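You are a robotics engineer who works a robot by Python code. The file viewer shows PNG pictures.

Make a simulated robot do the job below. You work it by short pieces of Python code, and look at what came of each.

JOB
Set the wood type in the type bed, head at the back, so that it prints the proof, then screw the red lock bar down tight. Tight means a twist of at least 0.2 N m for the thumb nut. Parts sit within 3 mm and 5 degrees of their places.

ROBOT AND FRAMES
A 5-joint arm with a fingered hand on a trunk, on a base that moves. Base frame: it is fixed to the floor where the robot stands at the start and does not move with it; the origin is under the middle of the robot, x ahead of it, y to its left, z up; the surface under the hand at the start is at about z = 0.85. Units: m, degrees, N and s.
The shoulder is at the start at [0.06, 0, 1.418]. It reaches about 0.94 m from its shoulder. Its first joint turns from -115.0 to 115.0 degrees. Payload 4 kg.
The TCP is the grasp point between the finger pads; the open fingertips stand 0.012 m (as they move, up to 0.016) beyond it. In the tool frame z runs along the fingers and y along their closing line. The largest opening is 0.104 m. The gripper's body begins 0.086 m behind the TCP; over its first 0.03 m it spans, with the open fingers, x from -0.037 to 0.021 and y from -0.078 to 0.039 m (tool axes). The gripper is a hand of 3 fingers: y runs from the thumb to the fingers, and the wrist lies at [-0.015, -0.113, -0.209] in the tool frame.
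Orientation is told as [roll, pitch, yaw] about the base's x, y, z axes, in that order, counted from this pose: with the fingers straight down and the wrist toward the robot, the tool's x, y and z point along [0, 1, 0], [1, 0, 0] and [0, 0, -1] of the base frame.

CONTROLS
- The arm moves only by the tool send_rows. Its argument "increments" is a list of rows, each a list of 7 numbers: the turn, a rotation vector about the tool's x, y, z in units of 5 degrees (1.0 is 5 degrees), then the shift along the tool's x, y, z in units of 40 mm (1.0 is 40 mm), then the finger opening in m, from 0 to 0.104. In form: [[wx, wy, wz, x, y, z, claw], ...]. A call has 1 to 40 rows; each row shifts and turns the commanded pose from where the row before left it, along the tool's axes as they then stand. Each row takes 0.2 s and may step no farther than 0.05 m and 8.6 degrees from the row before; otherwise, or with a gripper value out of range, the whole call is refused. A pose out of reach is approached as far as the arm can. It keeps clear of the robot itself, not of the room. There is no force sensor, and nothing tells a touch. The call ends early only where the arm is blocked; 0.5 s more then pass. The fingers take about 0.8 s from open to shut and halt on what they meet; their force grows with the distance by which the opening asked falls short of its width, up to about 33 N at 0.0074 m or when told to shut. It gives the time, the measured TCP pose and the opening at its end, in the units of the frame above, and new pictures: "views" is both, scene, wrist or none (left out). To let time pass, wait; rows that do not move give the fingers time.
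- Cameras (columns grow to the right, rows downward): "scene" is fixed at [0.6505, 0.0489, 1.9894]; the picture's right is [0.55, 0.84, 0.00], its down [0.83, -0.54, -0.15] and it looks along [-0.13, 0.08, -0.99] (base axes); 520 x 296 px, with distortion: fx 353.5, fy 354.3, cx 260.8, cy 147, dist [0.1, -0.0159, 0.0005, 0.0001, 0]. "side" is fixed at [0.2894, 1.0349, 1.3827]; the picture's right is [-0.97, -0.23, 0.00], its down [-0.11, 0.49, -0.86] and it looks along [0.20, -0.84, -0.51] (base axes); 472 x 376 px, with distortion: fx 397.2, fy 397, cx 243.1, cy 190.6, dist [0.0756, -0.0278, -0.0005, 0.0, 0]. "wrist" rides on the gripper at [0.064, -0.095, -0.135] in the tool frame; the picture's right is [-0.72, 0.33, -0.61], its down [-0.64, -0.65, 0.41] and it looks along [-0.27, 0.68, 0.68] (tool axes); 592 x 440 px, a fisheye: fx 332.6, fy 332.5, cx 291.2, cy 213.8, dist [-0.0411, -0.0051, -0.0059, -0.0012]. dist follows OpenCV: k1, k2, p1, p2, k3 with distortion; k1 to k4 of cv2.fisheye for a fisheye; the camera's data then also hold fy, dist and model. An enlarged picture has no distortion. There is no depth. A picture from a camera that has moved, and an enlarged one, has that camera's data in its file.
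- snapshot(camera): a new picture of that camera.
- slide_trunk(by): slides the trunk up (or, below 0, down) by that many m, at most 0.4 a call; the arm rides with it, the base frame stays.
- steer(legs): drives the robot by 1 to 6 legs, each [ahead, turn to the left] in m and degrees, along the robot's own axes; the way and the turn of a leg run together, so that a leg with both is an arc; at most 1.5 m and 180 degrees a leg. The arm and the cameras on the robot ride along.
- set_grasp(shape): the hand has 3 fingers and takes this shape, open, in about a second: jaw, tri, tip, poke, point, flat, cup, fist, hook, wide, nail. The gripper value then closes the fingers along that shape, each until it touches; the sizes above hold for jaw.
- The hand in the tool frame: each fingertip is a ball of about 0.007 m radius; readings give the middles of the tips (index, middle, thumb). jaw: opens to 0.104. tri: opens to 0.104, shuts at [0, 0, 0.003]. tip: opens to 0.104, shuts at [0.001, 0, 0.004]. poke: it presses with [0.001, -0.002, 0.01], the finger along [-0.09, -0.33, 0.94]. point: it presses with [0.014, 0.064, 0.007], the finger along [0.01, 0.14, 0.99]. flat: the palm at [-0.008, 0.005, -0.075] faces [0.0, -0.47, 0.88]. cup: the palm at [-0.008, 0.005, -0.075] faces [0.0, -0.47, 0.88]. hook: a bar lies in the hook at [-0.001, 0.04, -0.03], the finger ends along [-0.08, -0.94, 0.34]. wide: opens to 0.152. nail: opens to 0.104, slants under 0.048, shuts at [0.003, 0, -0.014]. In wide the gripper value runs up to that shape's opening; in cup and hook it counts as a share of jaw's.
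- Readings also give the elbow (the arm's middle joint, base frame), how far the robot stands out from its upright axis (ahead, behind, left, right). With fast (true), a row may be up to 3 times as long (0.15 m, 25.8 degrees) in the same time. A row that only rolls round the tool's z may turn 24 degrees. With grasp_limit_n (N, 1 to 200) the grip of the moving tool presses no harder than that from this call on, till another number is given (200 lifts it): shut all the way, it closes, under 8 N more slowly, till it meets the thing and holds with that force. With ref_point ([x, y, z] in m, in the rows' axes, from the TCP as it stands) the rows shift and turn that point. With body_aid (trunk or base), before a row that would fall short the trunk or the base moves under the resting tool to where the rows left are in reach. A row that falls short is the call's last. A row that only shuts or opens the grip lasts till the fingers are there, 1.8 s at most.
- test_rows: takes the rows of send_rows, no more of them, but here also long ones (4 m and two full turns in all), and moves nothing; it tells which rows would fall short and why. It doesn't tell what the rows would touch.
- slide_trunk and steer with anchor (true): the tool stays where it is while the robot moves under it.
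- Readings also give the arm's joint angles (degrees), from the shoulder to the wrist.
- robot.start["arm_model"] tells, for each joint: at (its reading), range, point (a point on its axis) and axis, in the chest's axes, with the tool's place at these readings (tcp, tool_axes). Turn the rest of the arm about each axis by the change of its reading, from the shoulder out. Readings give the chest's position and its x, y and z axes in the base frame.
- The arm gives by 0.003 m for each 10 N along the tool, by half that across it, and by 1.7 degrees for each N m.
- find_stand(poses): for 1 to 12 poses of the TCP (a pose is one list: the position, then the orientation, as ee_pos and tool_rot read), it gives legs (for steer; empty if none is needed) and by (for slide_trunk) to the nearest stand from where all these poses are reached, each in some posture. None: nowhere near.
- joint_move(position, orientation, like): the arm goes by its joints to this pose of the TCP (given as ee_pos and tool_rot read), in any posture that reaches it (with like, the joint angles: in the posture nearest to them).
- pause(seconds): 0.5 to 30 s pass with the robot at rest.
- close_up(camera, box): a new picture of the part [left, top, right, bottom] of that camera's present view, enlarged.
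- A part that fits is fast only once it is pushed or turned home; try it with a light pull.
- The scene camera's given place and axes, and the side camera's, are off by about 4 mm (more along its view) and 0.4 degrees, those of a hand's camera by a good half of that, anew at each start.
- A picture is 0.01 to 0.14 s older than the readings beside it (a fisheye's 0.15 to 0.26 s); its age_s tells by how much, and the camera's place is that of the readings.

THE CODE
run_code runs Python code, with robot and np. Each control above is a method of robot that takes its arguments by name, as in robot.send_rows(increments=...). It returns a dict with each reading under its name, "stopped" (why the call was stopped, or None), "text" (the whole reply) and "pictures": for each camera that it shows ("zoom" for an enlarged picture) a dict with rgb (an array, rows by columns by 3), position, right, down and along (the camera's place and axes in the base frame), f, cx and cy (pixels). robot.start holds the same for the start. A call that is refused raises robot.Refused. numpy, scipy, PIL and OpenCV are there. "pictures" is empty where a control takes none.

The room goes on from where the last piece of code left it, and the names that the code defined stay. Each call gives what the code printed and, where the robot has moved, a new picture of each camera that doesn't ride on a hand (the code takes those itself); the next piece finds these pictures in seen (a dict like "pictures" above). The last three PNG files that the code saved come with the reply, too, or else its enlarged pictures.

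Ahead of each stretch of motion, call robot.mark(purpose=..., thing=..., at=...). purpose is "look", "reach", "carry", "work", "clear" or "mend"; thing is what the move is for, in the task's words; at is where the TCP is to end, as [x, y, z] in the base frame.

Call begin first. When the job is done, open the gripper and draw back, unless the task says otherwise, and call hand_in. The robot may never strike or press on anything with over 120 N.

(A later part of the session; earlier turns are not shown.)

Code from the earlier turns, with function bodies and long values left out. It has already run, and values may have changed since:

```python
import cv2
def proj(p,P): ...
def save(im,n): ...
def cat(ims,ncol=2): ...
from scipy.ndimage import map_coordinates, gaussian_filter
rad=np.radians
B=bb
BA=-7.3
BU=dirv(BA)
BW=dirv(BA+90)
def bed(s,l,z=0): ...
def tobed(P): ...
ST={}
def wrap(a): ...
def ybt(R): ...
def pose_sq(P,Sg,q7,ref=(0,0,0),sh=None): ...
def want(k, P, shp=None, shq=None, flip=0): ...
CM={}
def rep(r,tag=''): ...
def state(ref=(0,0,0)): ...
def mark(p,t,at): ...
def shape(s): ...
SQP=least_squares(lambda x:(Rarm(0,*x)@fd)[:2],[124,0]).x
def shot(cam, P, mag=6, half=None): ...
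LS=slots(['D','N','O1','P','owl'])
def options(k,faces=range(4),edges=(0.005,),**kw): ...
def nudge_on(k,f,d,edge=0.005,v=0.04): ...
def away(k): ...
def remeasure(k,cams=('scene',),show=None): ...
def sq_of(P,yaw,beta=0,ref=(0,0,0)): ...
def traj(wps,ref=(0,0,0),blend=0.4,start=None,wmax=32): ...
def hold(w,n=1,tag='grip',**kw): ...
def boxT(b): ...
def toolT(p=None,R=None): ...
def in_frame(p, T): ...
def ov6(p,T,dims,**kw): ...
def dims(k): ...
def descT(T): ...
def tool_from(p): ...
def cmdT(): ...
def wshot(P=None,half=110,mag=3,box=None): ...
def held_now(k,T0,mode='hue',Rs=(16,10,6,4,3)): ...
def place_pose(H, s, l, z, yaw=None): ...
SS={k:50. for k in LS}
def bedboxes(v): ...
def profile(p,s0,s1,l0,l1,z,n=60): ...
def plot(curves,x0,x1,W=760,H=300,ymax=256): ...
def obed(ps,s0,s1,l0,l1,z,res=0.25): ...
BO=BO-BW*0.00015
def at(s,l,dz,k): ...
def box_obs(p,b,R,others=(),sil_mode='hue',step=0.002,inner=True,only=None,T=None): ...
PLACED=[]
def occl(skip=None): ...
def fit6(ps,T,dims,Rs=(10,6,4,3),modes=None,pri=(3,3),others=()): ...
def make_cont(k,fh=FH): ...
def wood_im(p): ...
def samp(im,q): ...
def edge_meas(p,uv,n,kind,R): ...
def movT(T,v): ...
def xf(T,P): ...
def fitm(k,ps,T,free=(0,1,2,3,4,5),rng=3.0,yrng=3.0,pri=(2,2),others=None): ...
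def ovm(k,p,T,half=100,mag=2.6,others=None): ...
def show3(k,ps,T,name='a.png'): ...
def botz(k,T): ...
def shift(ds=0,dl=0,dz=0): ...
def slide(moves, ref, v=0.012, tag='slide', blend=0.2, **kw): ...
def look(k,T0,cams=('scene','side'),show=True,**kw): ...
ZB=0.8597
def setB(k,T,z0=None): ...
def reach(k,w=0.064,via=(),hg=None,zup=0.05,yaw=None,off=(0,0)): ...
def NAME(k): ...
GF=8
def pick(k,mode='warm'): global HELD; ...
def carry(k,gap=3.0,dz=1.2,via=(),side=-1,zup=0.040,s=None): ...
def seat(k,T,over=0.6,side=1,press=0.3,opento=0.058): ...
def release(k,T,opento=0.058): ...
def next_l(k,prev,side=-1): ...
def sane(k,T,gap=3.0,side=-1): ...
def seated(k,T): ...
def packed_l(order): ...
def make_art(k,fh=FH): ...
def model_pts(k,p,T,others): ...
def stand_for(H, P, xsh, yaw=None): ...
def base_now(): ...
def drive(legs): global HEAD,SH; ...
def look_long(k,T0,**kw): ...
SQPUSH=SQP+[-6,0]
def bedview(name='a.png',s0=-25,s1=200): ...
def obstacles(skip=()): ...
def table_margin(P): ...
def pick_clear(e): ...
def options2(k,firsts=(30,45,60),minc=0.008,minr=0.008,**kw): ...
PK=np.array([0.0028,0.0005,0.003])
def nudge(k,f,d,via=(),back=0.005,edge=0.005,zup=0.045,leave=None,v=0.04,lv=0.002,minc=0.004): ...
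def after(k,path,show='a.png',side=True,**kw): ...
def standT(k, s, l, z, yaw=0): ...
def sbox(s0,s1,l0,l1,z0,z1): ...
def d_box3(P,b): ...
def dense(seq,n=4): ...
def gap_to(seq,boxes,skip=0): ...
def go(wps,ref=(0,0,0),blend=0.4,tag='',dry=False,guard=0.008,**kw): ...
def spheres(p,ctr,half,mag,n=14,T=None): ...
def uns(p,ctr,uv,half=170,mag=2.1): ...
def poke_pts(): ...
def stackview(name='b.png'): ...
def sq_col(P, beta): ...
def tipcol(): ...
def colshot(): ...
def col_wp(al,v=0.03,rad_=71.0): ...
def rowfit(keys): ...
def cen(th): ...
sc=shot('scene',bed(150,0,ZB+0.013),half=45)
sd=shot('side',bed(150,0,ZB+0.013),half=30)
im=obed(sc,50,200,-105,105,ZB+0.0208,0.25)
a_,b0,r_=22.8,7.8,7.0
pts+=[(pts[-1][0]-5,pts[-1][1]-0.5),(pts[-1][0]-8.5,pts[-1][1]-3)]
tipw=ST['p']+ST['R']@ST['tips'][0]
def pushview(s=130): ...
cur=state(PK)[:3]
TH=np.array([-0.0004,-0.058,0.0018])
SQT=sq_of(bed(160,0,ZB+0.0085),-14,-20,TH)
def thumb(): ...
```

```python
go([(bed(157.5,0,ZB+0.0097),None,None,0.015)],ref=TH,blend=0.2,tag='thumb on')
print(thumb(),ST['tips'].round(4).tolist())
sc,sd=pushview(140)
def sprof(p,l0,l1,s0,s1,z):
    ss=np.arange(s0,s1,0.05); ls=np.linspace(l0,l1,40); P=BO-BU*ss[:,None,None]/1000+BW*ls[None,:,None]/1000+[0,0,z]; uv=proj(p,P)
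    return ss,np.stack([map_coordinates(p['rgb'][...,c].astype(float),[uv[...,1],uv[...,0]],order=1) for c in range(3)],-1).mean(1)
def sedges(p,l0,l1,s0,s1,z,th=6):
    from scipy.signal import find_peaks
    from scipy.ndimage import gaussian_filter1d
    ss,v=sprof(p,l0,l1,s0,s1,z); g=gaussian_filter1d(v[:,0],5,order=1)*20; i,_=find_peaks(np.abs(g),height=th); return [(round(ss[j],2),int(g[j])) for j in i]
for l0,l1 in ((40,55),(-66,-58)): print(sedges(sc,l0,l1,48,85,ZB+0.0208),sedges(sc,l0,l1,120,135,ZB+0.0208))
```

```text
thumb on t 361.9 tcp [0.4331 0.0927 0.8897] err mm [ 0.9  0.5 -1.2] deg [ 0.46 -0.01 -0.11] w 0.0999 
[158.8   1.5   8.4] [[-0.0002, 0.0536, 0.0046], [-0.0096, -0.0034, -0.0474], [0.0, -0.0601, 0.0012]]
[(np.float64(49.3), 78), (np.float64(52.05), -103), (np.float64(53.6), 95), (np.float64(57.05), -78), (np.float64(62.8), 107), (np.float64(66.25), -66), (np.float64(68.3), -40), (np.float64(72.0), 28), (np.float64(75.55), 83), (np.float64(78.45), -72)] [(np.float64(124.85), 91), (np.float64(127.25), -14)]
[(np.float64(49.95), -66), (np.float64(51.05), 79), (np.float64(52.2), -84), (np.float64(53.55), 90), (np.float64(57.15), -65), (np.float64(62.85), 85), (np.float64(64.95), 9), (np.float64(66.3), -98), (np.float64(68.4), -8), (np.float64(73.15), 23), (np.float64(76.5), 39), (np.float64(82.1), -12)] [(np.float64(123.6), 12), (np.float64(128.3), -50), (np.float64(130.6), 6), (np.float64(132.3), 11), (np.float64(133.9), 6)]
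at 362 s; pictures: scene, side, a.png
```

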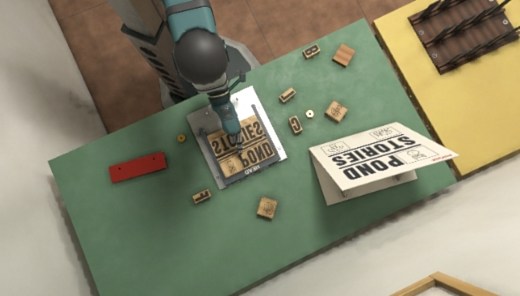

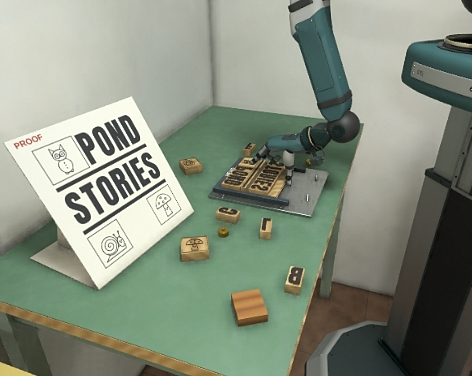

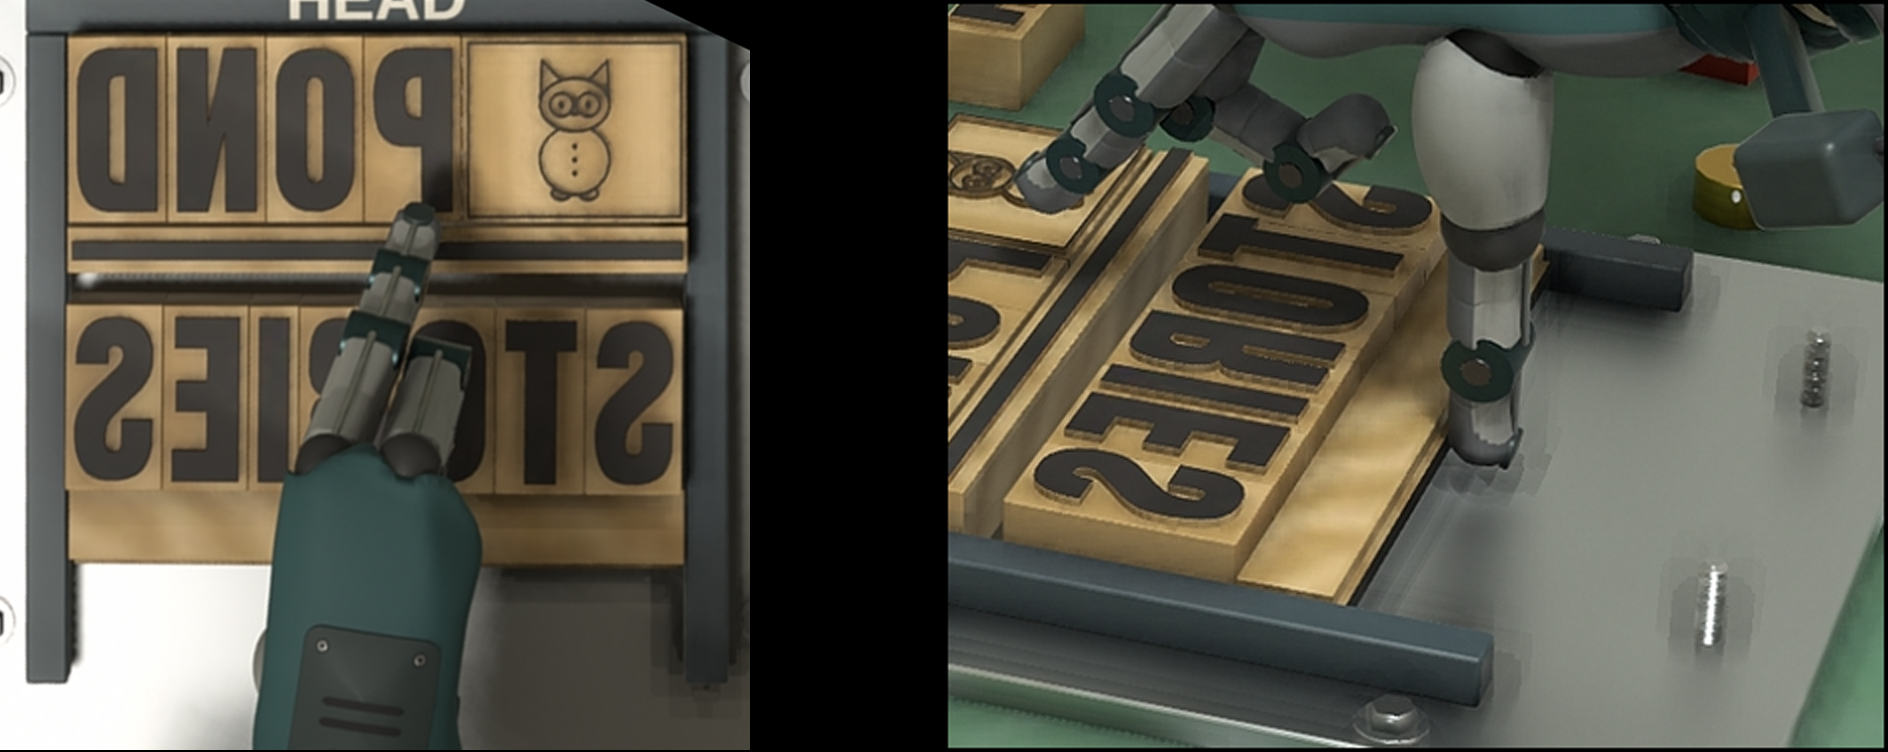

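```python
def arc(th,w0=127.8,b0=8.4,extra=0.8,wmin=117.3):
    t=rad(th); b_=max(b0-r_*t,0); Z_=a_*np.sin(t)+b_*np.cos(t)+r_*np.sin(t); D=(a_+r_)*np.cos(t)+(13-b_)*np.sin(t); w_=max(wmin,w0-13*np.sin(t)-extra*min(1,th/15))
    return w_+D-0.1,Z_+1.3
pts=[arc(t) for t in (8,16,24)]; print(np.round(pts,1))
go([(bed(s_,0,ZB+z_/1000),None,None,0.016) for s_,z_ in pts],ref=TH,blend=0.2,tag='stand rule2')
print(thumb(),ST['tips'].round(4).tolist())
sc,sd=pushview(140)
for l0,l1 in ((40,55),(-66,-58)): print(sedges(sc,l0,l1,60,80,ZB+0.0208,th=20))
```

```text
[[155.8  12.8]
 [153.8  15.7]
 [151.9  18.4]]
stand rule2 t 363.3 tcp [0.4385 0.0919 0.8993] err mm [ 0.7  0.2 -0.3] deg [ 0.1   0.08 -0.02] w 0.0927 
[152.5   0.2  18.1] [[-0.0002, 0.0536, 0.0046], [-0.0096, -0.0034, -0.0474], [-0.0007, -0.0591, 0.0015]]
[(np.float64(62.45), 103), (np.float64(65.7), -87), (np.float64(66.8), 58), (np.float64(69.3), -76), (np.float64(78.4), 46)]
[(np.float64(62.8), 64), (np.float64(66.2), -57), (np.float64(67.65), 47)]
at 365 s; pictures: scene, side, a.png
```

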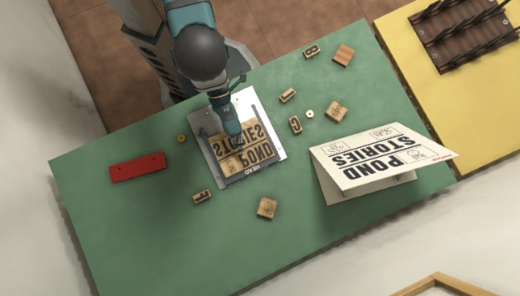

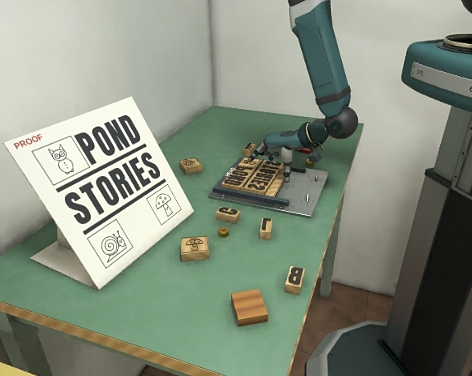

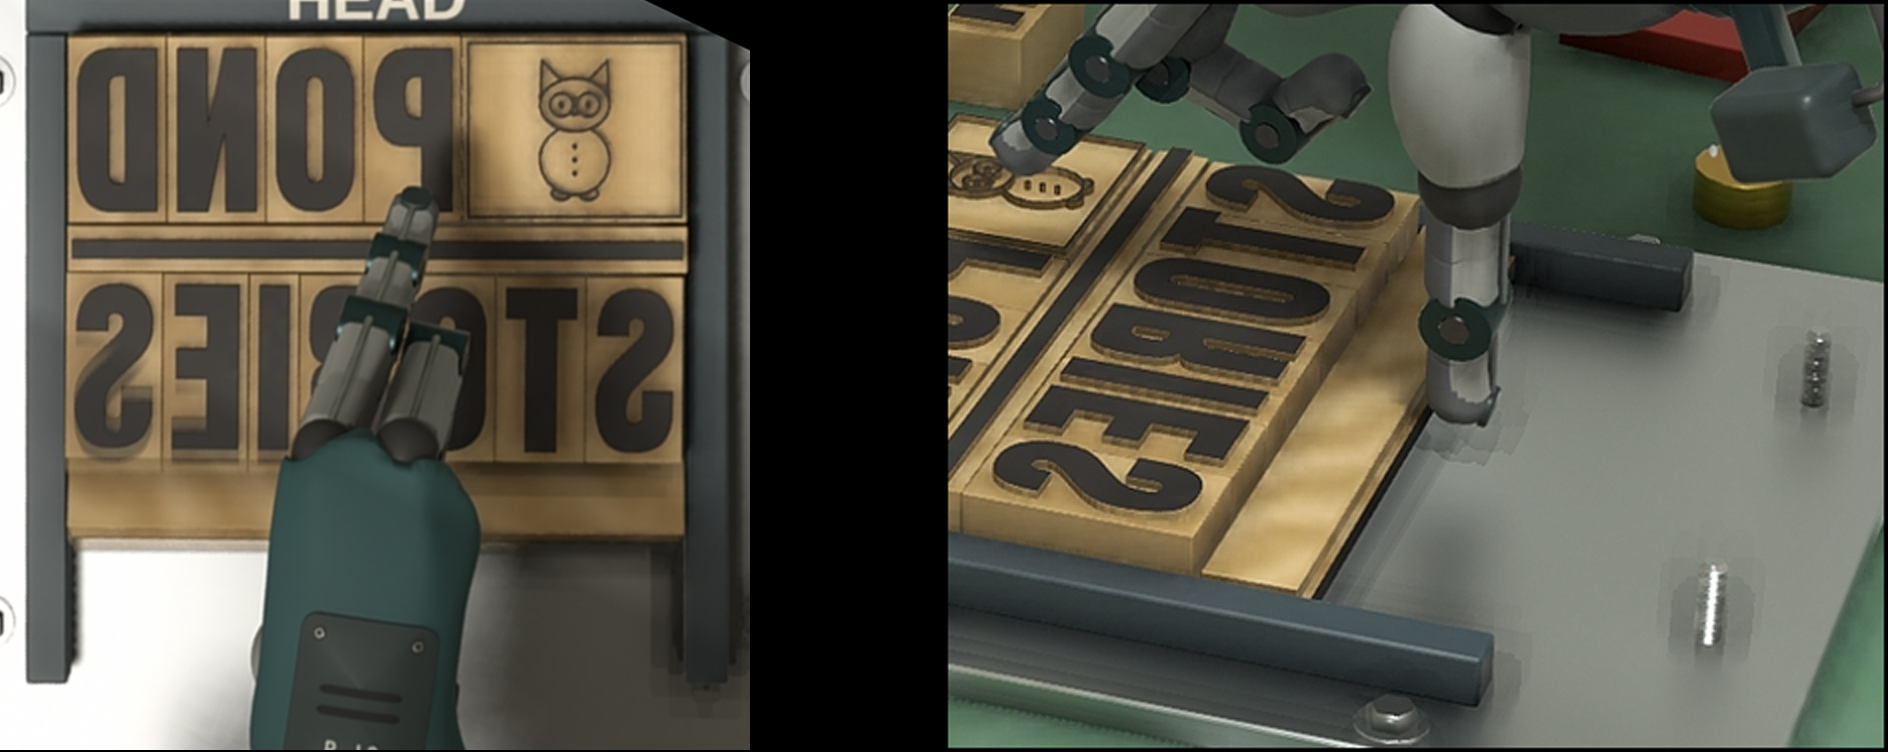

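```python
r=robot.pause(seconds=0.5); rep(r,'pause'); print(r['text']); print(thumb())
q=ST['p']+ST['R']@ST['tips'][2]
sd=shot('side',q); w=wshot(q)
def mk(p,P,half,mag):
    c=proj(p,P); M=np.array([[mag,0,-mag*(c[0]-half)],[0,mag,-mag*(c[1]-half)]],float); im=cv2.warpAffine(p['rgb'],M,(int(2*half*mag),int(2*half*mag)),flags=cv2.INTER_CUBIC); return im,M
ims=[]
for p,half,mag in ((sd,110,3.4),(w,150,2.5)):
    im,M=mk(p,q,half,mag)
    for a in np.linspace(0,2*np.pi,40):
        u=proj(p,q+0.007*(np.cos(a)*BU+np.sin(a)*np.array([0,0,1.])))*mag+M[:,2]; cv2.circle(im,(int(u[0]),int(u[1])),1,(0,255,255),-1)
    for s_,z_ in ((118.5,0),(118.5,13),(139.3,13),(139.3,0),(141.3,8.75),(141.3,4.25)):
        u=proj(p,bed(s_,0,ZB+z_/1000))*mag+M[:,2]; cv2.circle(im,(int(u[0]),int(u[1])),2,(255,0,255),-1)
    ims.append(im)
save(cat(ims,2),'a.png')
```

```text
pause t 365.9 tcp [0.4386 0.0919 0.8992] err mm [ 0.8  0.2 -0.4] deg [ 0.1   0.08 -0.02] w 0.0998 
time_s: 365.9
ee_pos: [0.4386, 0.0919, 0.8992]
tool_rot: [-4.3, -19.9, -13.8]
width: 0.0998
shape: tip
fingertips: [[-0.0002, 0.0536, 0.0046], [-0.0096, -0.0034, -0.0474], [-0.0004, -0.059, 0.0022]]
joint angles: [52.5, 74.9, 0.0, 128.9, 0.0, -80.9, -4.8]
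elbow: [0.3679, 0.1019, 1.3968]
trunk travel left (down, up): [-0.859, 0.131]
robot x, y, heading: [0.0012, 0.1679, 34.7]
stands out: [0.363, 0.286, 0.326, 0.366]
chest position: [-0.0012, 0.1701, 1.3433]
chest axes: [[0.8221, 0.5694, 0.0], [-0.5694, 0.8221, 0.0], [0.0, 0.0, 1.0]]
[152.    0.5  17.4]
at 366 s; pictures: scene, side, a.png
```

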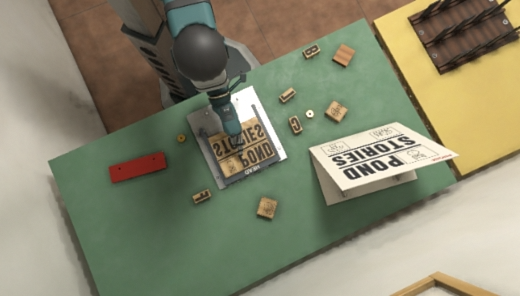

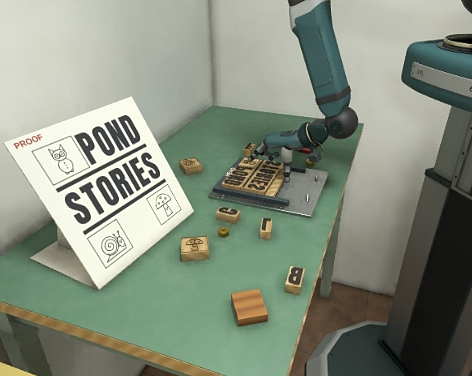

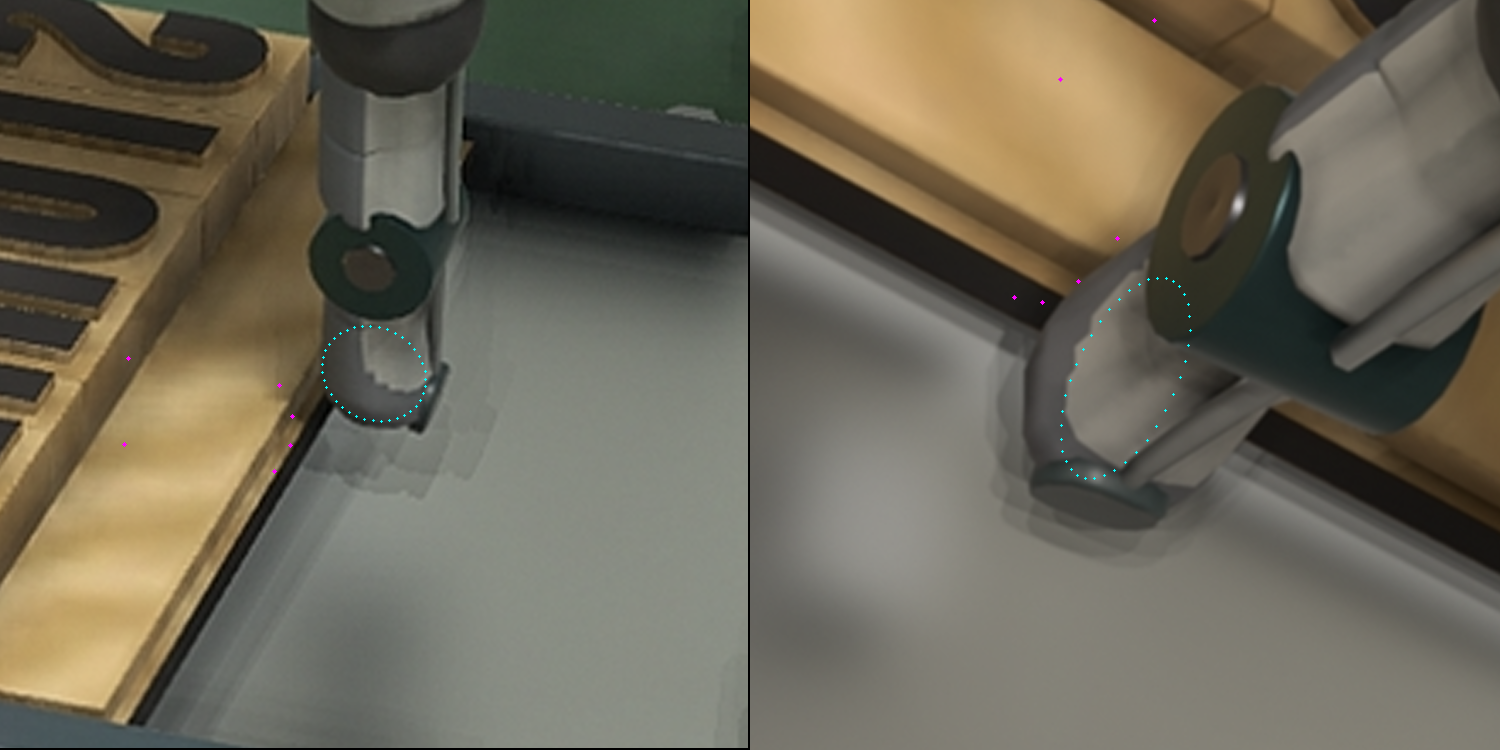

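```python
go([(bed(151,0,ZB+0.011),None,None,0.02),(bed(148.5,0,ZB+0.0092),None,None,0.012)],ref=TH,blend=0.2,tag='thumb down')
print(thumb(),ST['tips'].round(4).tolist())
hold(0.084,n=3,grasp_limit_n=3,tag='press')
print(thumb(),ST['tips'].round(4).tolist())
def closeview(name='a.png'):
    q=ST['p']+ST['R']@ST['tips'][2]; sd=shot('side',bed(125,30,ZB+0.015),half=36); w=wshot(q); im,_=mk(w,q,170,2.2)
    save(cat([cv2.resize(sd['rgb'],None,fx=1.73,fy=1.73,interpolation=cv2.INTER_CUBIC),im],2),name)
closeview()
sc=shot('scene',bed(90,0,ZB+0.02),half=48)
for l0,l1 in ((60,80),(-80,-60)): print(sedges(sc,l0,l1,48,72,ZB+0.0208,th=20))
```

```text
thumb down t 367.3 tcp [0.4428 0.0902 0.8898] err mm [ 1.6 -1.1 -0.6] deg [0.21 0.15 0.02] w 0.0998 
[148.3   0.2   7.8] [[-0.0002, 0.0536, 0.0046], [-0.0096, -0.0034, -0.0474], [0.0005, -0.0598, 0.0021]]
press t 372.8 tcp [0.4412 0.0922 0.8892] err mm [-0.   0.9 -1.2] deg [0.26 0.35 0.02] w 0.0947 
[146.3   0.2   8.4] [[-0.0001, 0.0455, 0.0063], [-0.0091, -0.0041, -0.0534], [-0.0008, -0.0556, 0.0027]]
[(np.float64(49.25), 84), (np.float64(51.7), -60), (np.float64(52.7), 53), (np.float64(55.85), -74), (np.float64(61.65), 88), (np.float64(64.85), -46), (np.float64(65.9), 31), (np.float64(68.65), -33)]
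[(np.float64(49.85), -63), (np.float64(50.95), 68), (np.float64(52.6), 37), (np.float64(55.8), -68), (np.float64(61.5), 87), (np.float64(64.65), -46), (np.float64(65.65), 32), (np.float64(68.4), -33)]
at 379 s; pictures: scene, side, a.png
```

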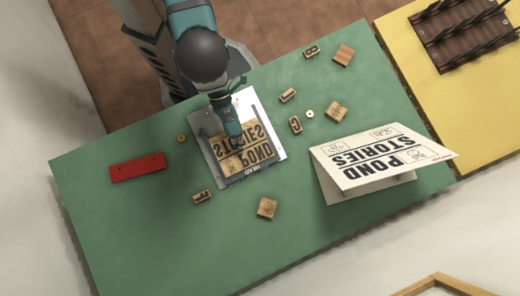

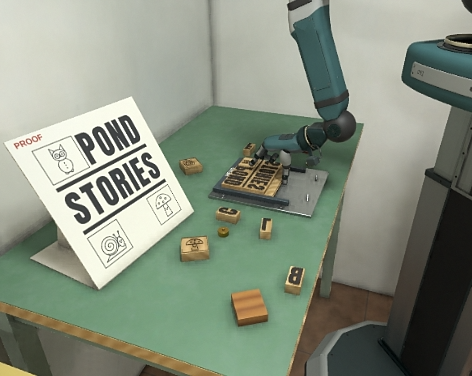

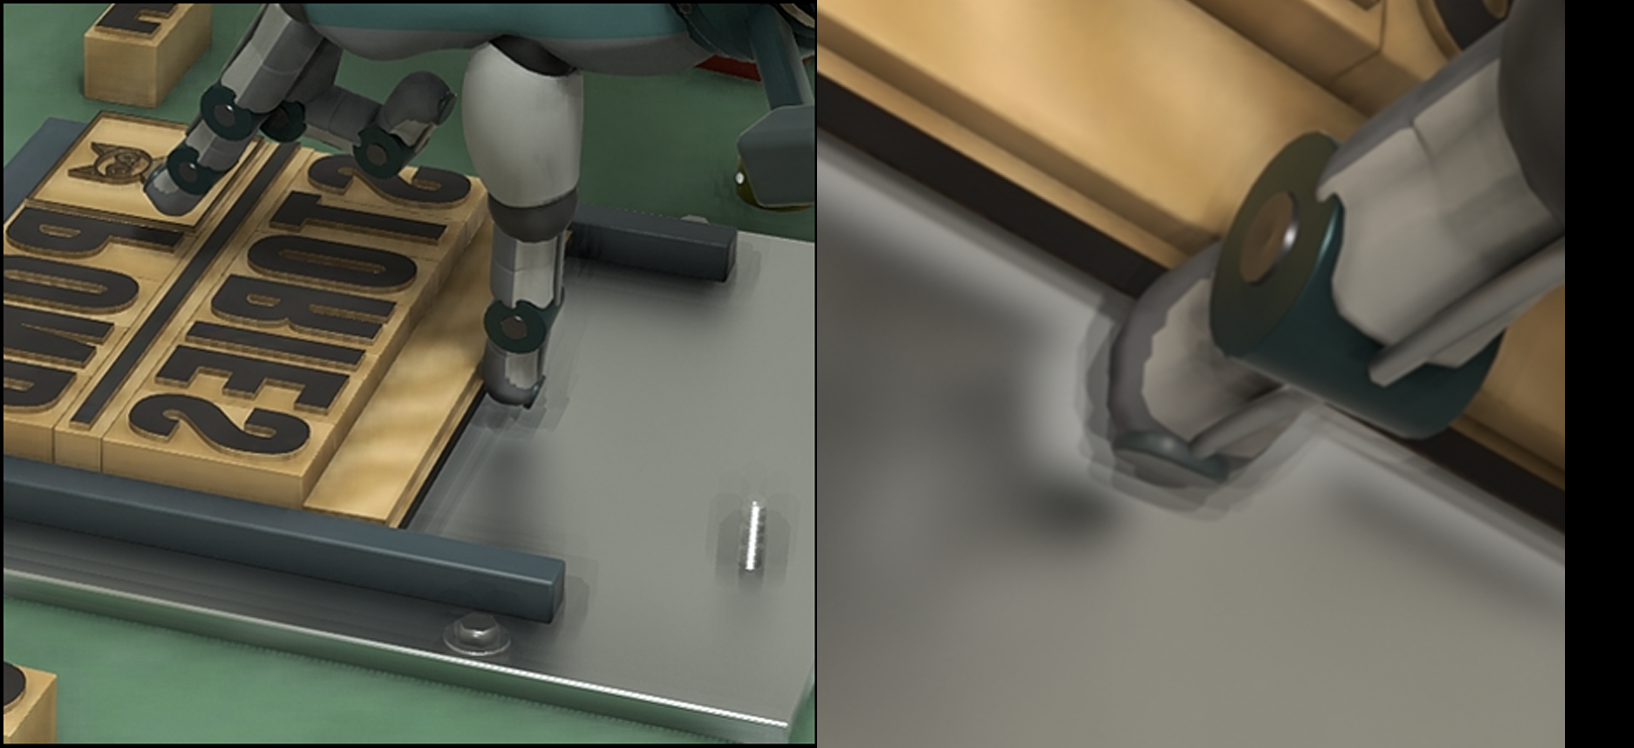

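```python
go([(bed(148.7,0,ZB+0.0155),None,None,0.016)],ref=TH,blend=0.2,tag='lift')
print(thumb(),ST['tips'].round(4).tolist())
closeview()
```

```text
lift t 381.3 tcp [0.4399 0.0918 0.8941] err mm [-1.1  0.5 -2.6] deg [0.26 0.35 0.12] w 0.0946 
[147.5  -0.4  13.3] [[-0.0006, 0.0468, 0.0062], [-0.0091, -0.0041, -0.0534], [-0.0008, -0.0556, 0.0027]]
at 384 s; pictures: scene, side, a.png
```

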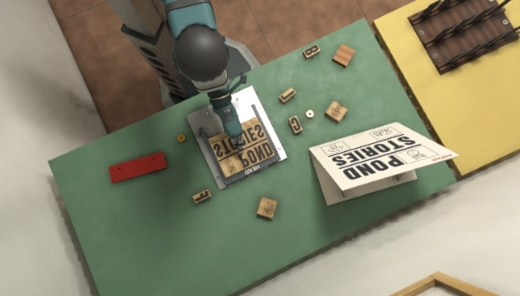

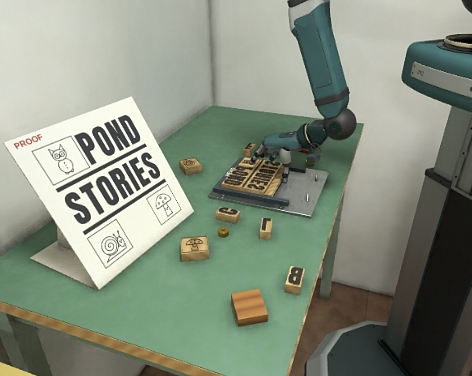

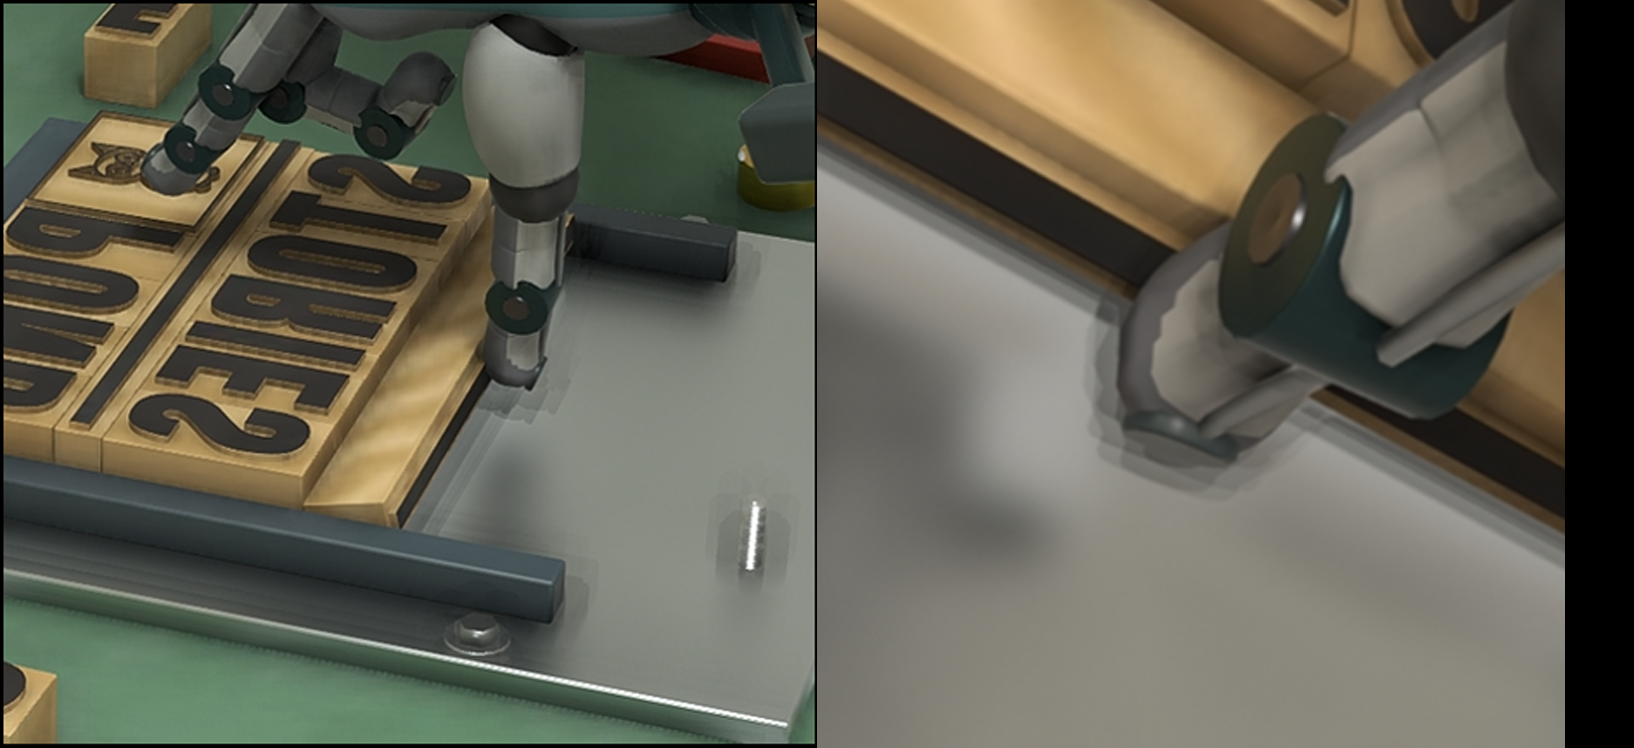

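```python
go([(bed(148.0,0,ZB+0.0208),None,None,0.014),(bed(146.3,0,ZB+0.0245),None,None,0.014),(bed(145.2,0,ZB+0.0258),None,None,0.014)],ref=TH,blend=0.2,tag='lift')
print(thumb(),ST['tips'].round(4).tolist())
closeview()
```

```text
lift t 387.3 tcp [0.4452 0.0908 0.9059] err mm [ 0.7 -0.1 -1.1] deg [ 0.26  0.35 -0.07] w 0.0935 
[139.9  -0.7  25.9] [[-0.0006, 0.0468, 0.0062], [-0.0091, -0.0041, -0.0534], [-0.0006, -0.0532, 0.0027]]
at 390 s; pictures: scene, side, a.png
```

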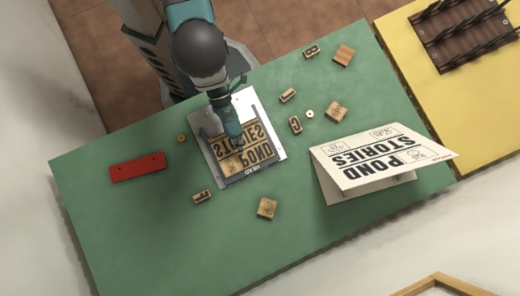

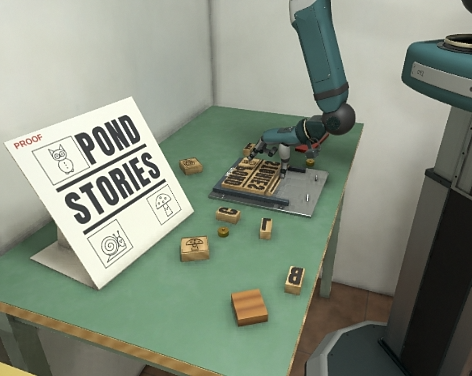

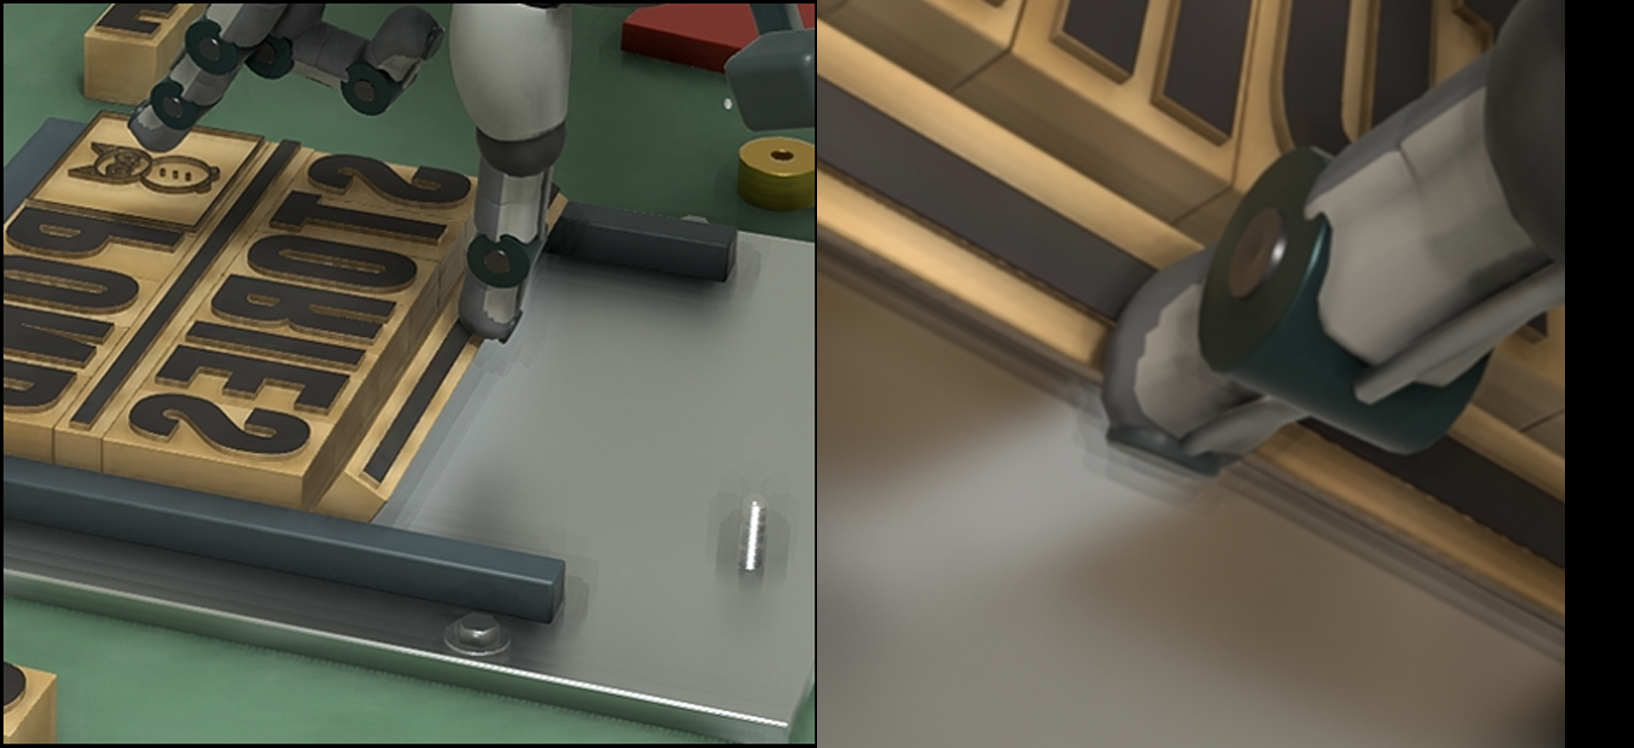

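```python
go([(bed(141.5,0,ZB+0.0278),None,None,0.012),(bed(137.0,0,ZB+0.028),None,None,0.012)],ref=TH,blend=0.2,tag='over')
print(thumb(),ST['tips'].round(4).tolist())
closeview()
```

```text
over t 393.3 tcp [0.4533 0.0904 0.909 ] err mm [ 0.6  0.3 -0.2] deg [ 0.21  0.16 -0.1 ] w 0.0935 
[128.2  -1.1  28.4] [[0.0004, 0.0458, 0.0066], [-0.0091, -0.0041, -0.0534], [-0.001, -0.0499, 0.0043]]
at 396 s; pictures: scene, side, a.png
```

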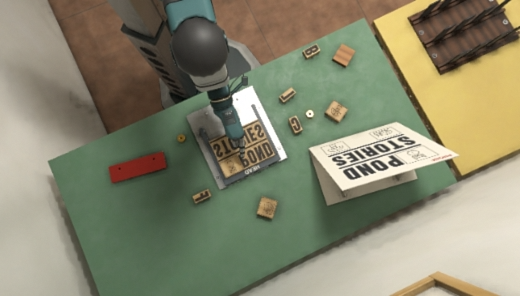

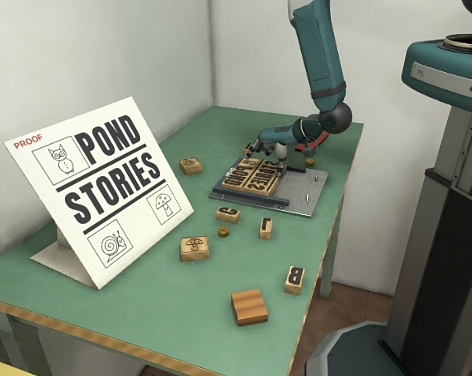

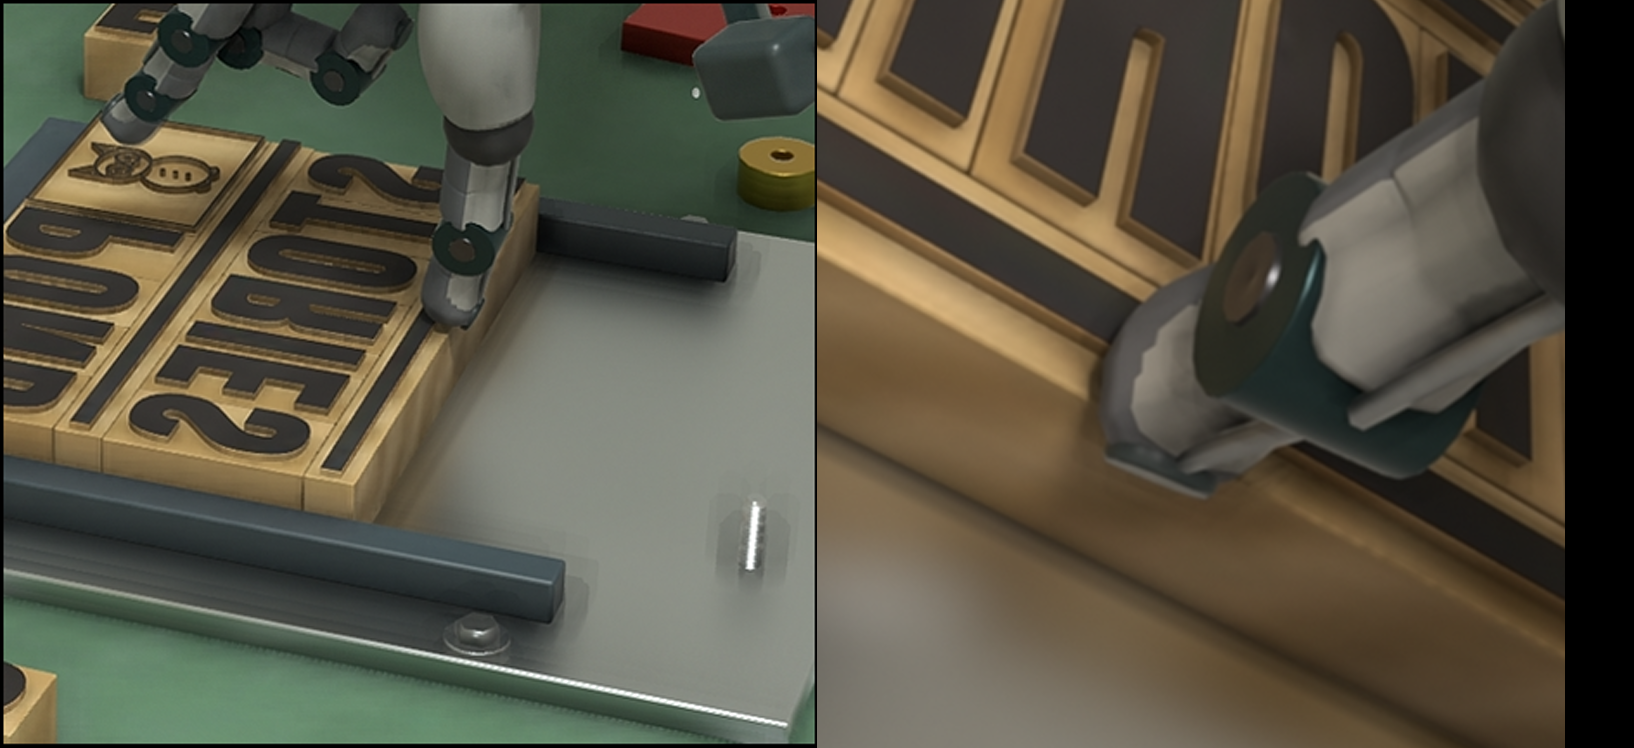

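```python
cur=state(TH)[:3]
mark('clear','rule',cur+[0,0,0.04])
go([(cur+shift(-0.5,0,8),None,None,0.03),(cur+shift(-3,0,30),None,0.104,0.08),(np.array([0.56,0.07,ZB+0.06]),None,None,0.15)],ref=TH,tag='up',grasp_limit_n=GF)
print(ST['tips'])
B['rule2'][:2]=bed(123.5,0,0)[:2]; B['rule2'][2]=BA; B['rule2'][5:7]=[ZB,ZB+0.0208]
for k,s_ in (('S1',91),('E',91),('I',91),('R',91),('O2',91),('T',91),('S2',91),('rule1',58.5)):
    B[k][:2]=bed(s_,tobed(B[k][:2])[1],0)[:2]
if 'rule2' not in PLACED: PLACED.append('rule2')
for k in ('snail','mush','blank'):
    SS[k]=181.0
print([B[k][3:5] for k in ('mush','blank','snail')])
LS['mush']=87.15-28.1; LS['blank']=87.15-56.2-30.3; LS['snail']=-87.05+28.3
for k in ('snail','mush','blank'):
    print(k,B[k][:3],'to turn',wrap(want(k,B[k][:2])-B[k][2]))
    options(k)
sc,sd=bedview()
```

```text
up t 399.1 tcp [0.6134 0.061  0.9404] err mm [ 0.5  1.2 -0.8] deg [0.39 0.13 0.07] w 0.0981 
[[ 0.0003  0.0582  0.0022]
 [-0.0089 -0.0037 -0.0466]
 [ 0.0001 -0.0595  0.0021]]
[array([0.05203349, 0.05619906]), array([0.05184234, 0.06072773]), array([0.05203349, 0.05666273])]
snail [ 6.72241628e-01  5.76686298e-02 -1.40529875e+02] to turn 146.9539254517568
snail face 0 edge 5 turn 155 end [0.645 0.153] clear 41 plate room 35 plate finger [0.662 0.019] [0.671 0.184]
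snail face 1 edge 5 turn 143 end [0.571 0.041] clear -17 plate room -27 plate finger [0.711 0.044] [0.548 0.074]
snail face 2 edge 5 turn 139 end [ 0.685 -0.037] clear 53 plate room 97 plate finger [0.682 0.096] [ 0.652 -0.059]
snail face 3 edge 5 turn 151 end [0.774 0.082] clear 51 edge room 136 card finger [0.634 0.071] [0.801 0.052]
mush [  0.53577476   0.4189238  -68.37528305] to turn 92.47605887458673
mush face 0 edge 5 turn 100 end [0.469 0.458] clear 32 nutL room 83 blank finger [0.569 0.397] [0.484 0.494]
mush face 1 edge 5 turn 88 end [0.492 0.358] clear -17 nutL room 19 nutL finger [0.56  0.451] [0.461 0.384]
mush face 2 edge 5 turn 87 end [0.592 0.378] clear -12 card room -12 card finger [0.502 0.441] [0.568 0.346]
mush face 3 edge 5 turn 97 end [0.578 0.488] clear 21 card room 37 card finger [0.511 0.387] [0.613 0.468]
blank [ 0.39151958  0.54985699 25.65336671] to turn 29.657914601028466
blank face 0 edge 5 turn 31 end [0.368 0.537] clear 29 edge room 12 B finger [0.41  0.587] [0.365 0.578]
blank face 1 edge 5 turn 27 end [0.404 0.526] clear 42 B room 39 B finger [0.357 0.574] [0.362 0.532]
blank face 2 edge 5 turn 29 end [0.414 0.562] clear 37 B room 63 B finger [0.373 0.513] [0.416 0.521]
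blank face 3 edge 5 turn 33 end [0.374 0.578] clear 30 edge room 52 B finger [0.426 0.526] [0.417 0.577]
at 399 s; pictures: scene, side, a.png
```

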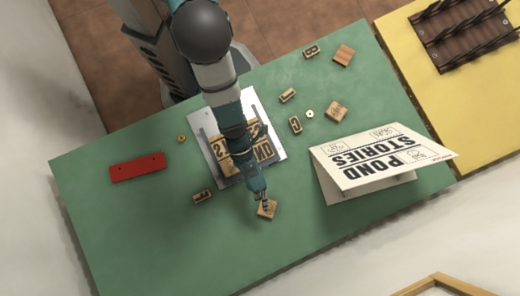

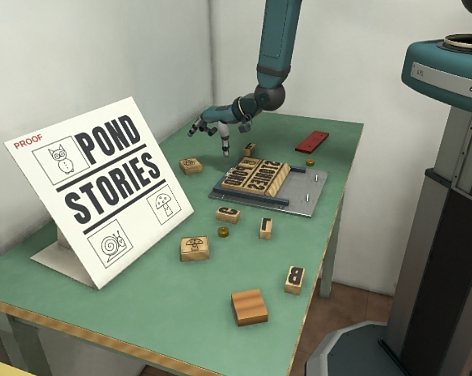

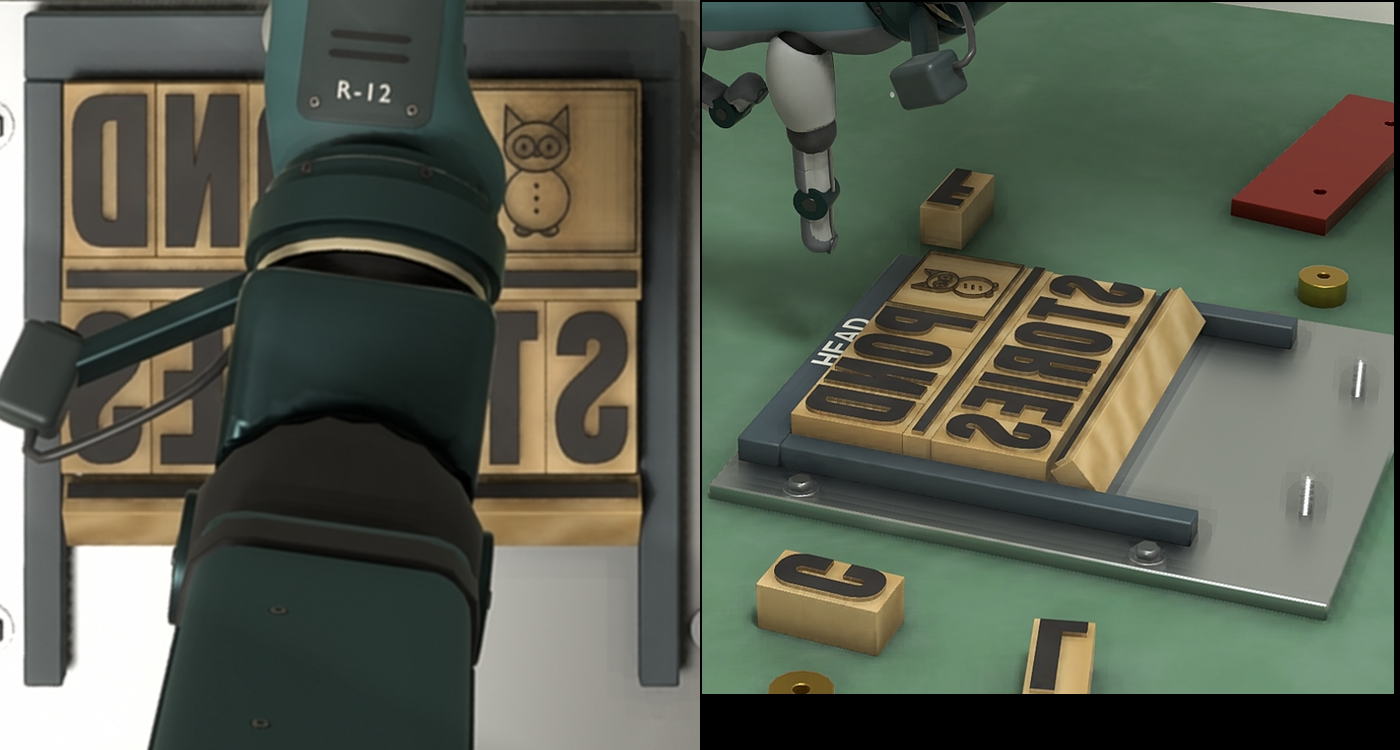

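```python
r=shape('poke'); CM['w']=0.104
tp=np.array(r['fingertips']); assert tp[2,0]<0.02 and tp[2,1]<0.01 and tp[0,1]<0.009
path=nudge('snail',2,52)
rem=after('snail',path,side=True)
sc,sd=bedview('b.png',s0=60,s1=200)
```

```text
poke t 400.7 tcp [0.6137 0.061  0.9403] err mm [ 0.8  1.2 -0.9] deg [0.39 0.13 0.07] w 0.0001 
[[0.0021, 0.0058, 0.0048], [-0.0085, -0.0028, -0.0426], [0.0125, 0.0015, -0.0377]]
to snail t 402.5 tcp [0.6863 0.0971 0.8639] err mm [ 2.2  0.2 -2.6] deg [0.16 0.12 0.  ] w 0.0001 
snail nudge t 405.1 tcp [0.6215 0.0516 0.8625] err mm [ 1.9  0.5 -4. ] deg [0.09 0.14 0.15] w 0.0001 
snail plan [ 6.460e-01  2.200e-02 -8.853e+01] seen [ 6.4760e-01  2.0400e-02 -8.7809e+01] fixed [(199, 0.45), (135, 0.82)] wrist yaw -89.7 [(83, 0.23)] | to turn 90.4 room (np.float64(0.08242735820312332), 'plate') ball [-33.7 -22.6]
at 405 s; pictures: scene, side, a.png, b.png
```

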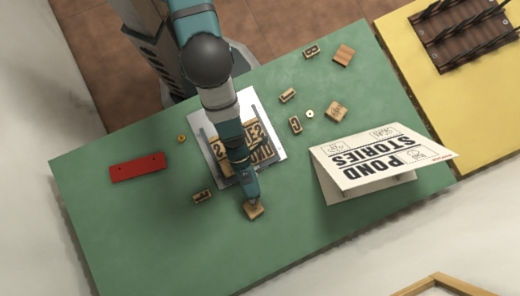

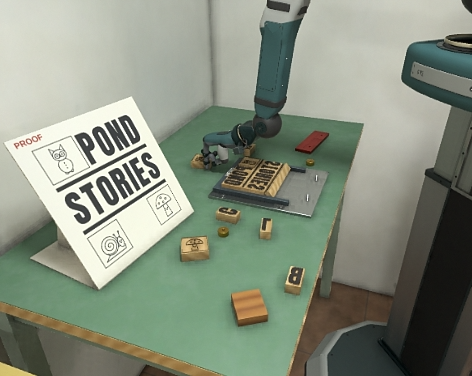

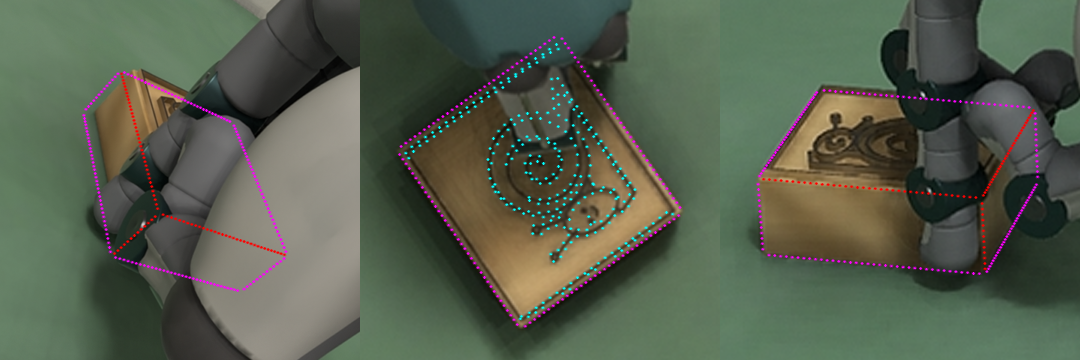

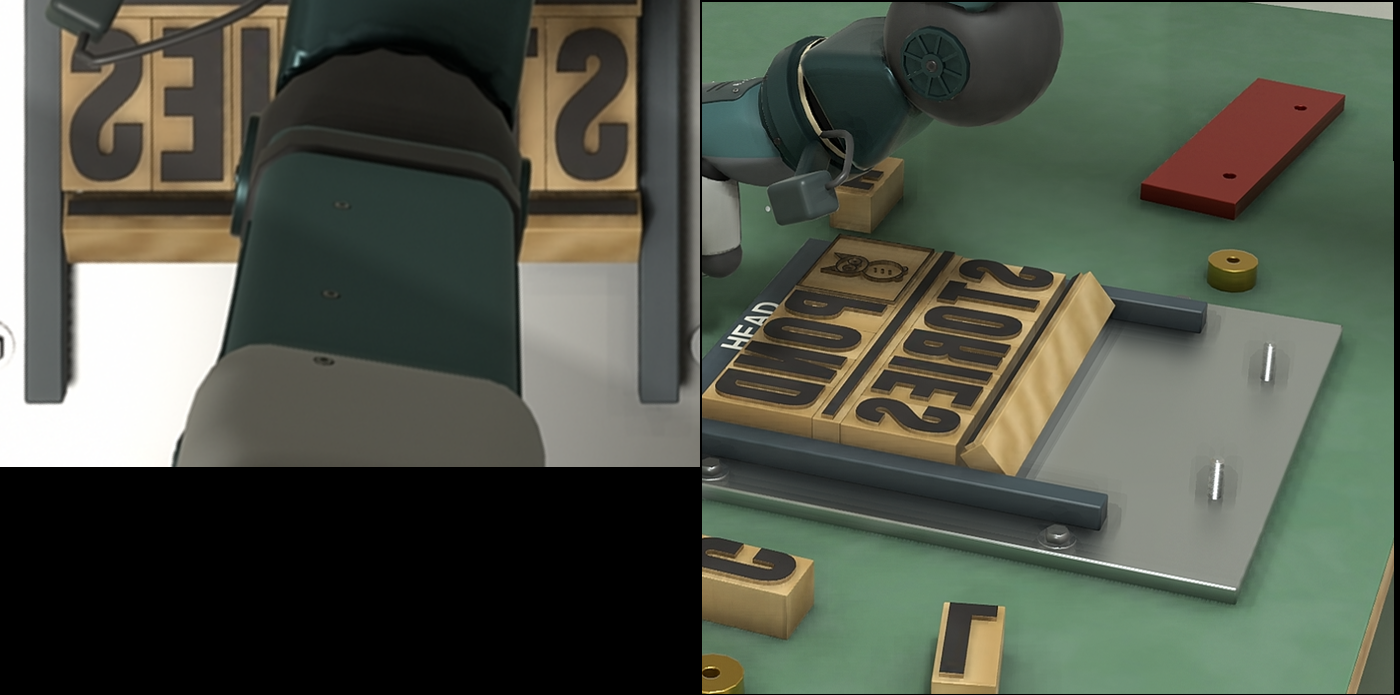

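```python
HP=0.0145
B['snail'][2]=-88.7
path=nudge_on('snail',2,47)
rem=after('snail',path,side=True)
```

```text
snail nudge t 407.7 tcp [ 0.6164 -0.0166  0.8655] err mm [ 1.7  0.1 -3. ] deg [0.1  0.13 0.09] w 0.0001 
snail plan [ 6.57e-01 -1.90e-02 -4.17e+01] seen [ 6.60300e-01 -1.93000e-02 -3.94411e+01] fixed [(340, 0.44), (208, 0.33)] wrist yaw -39.7 [(142, 0.19)] | to turn 39.0 room (np.float64(0.07505024909163795), 'plate') ball [-34.7 -23.2]
at 408 s; pictures: scene, side, a.png
```

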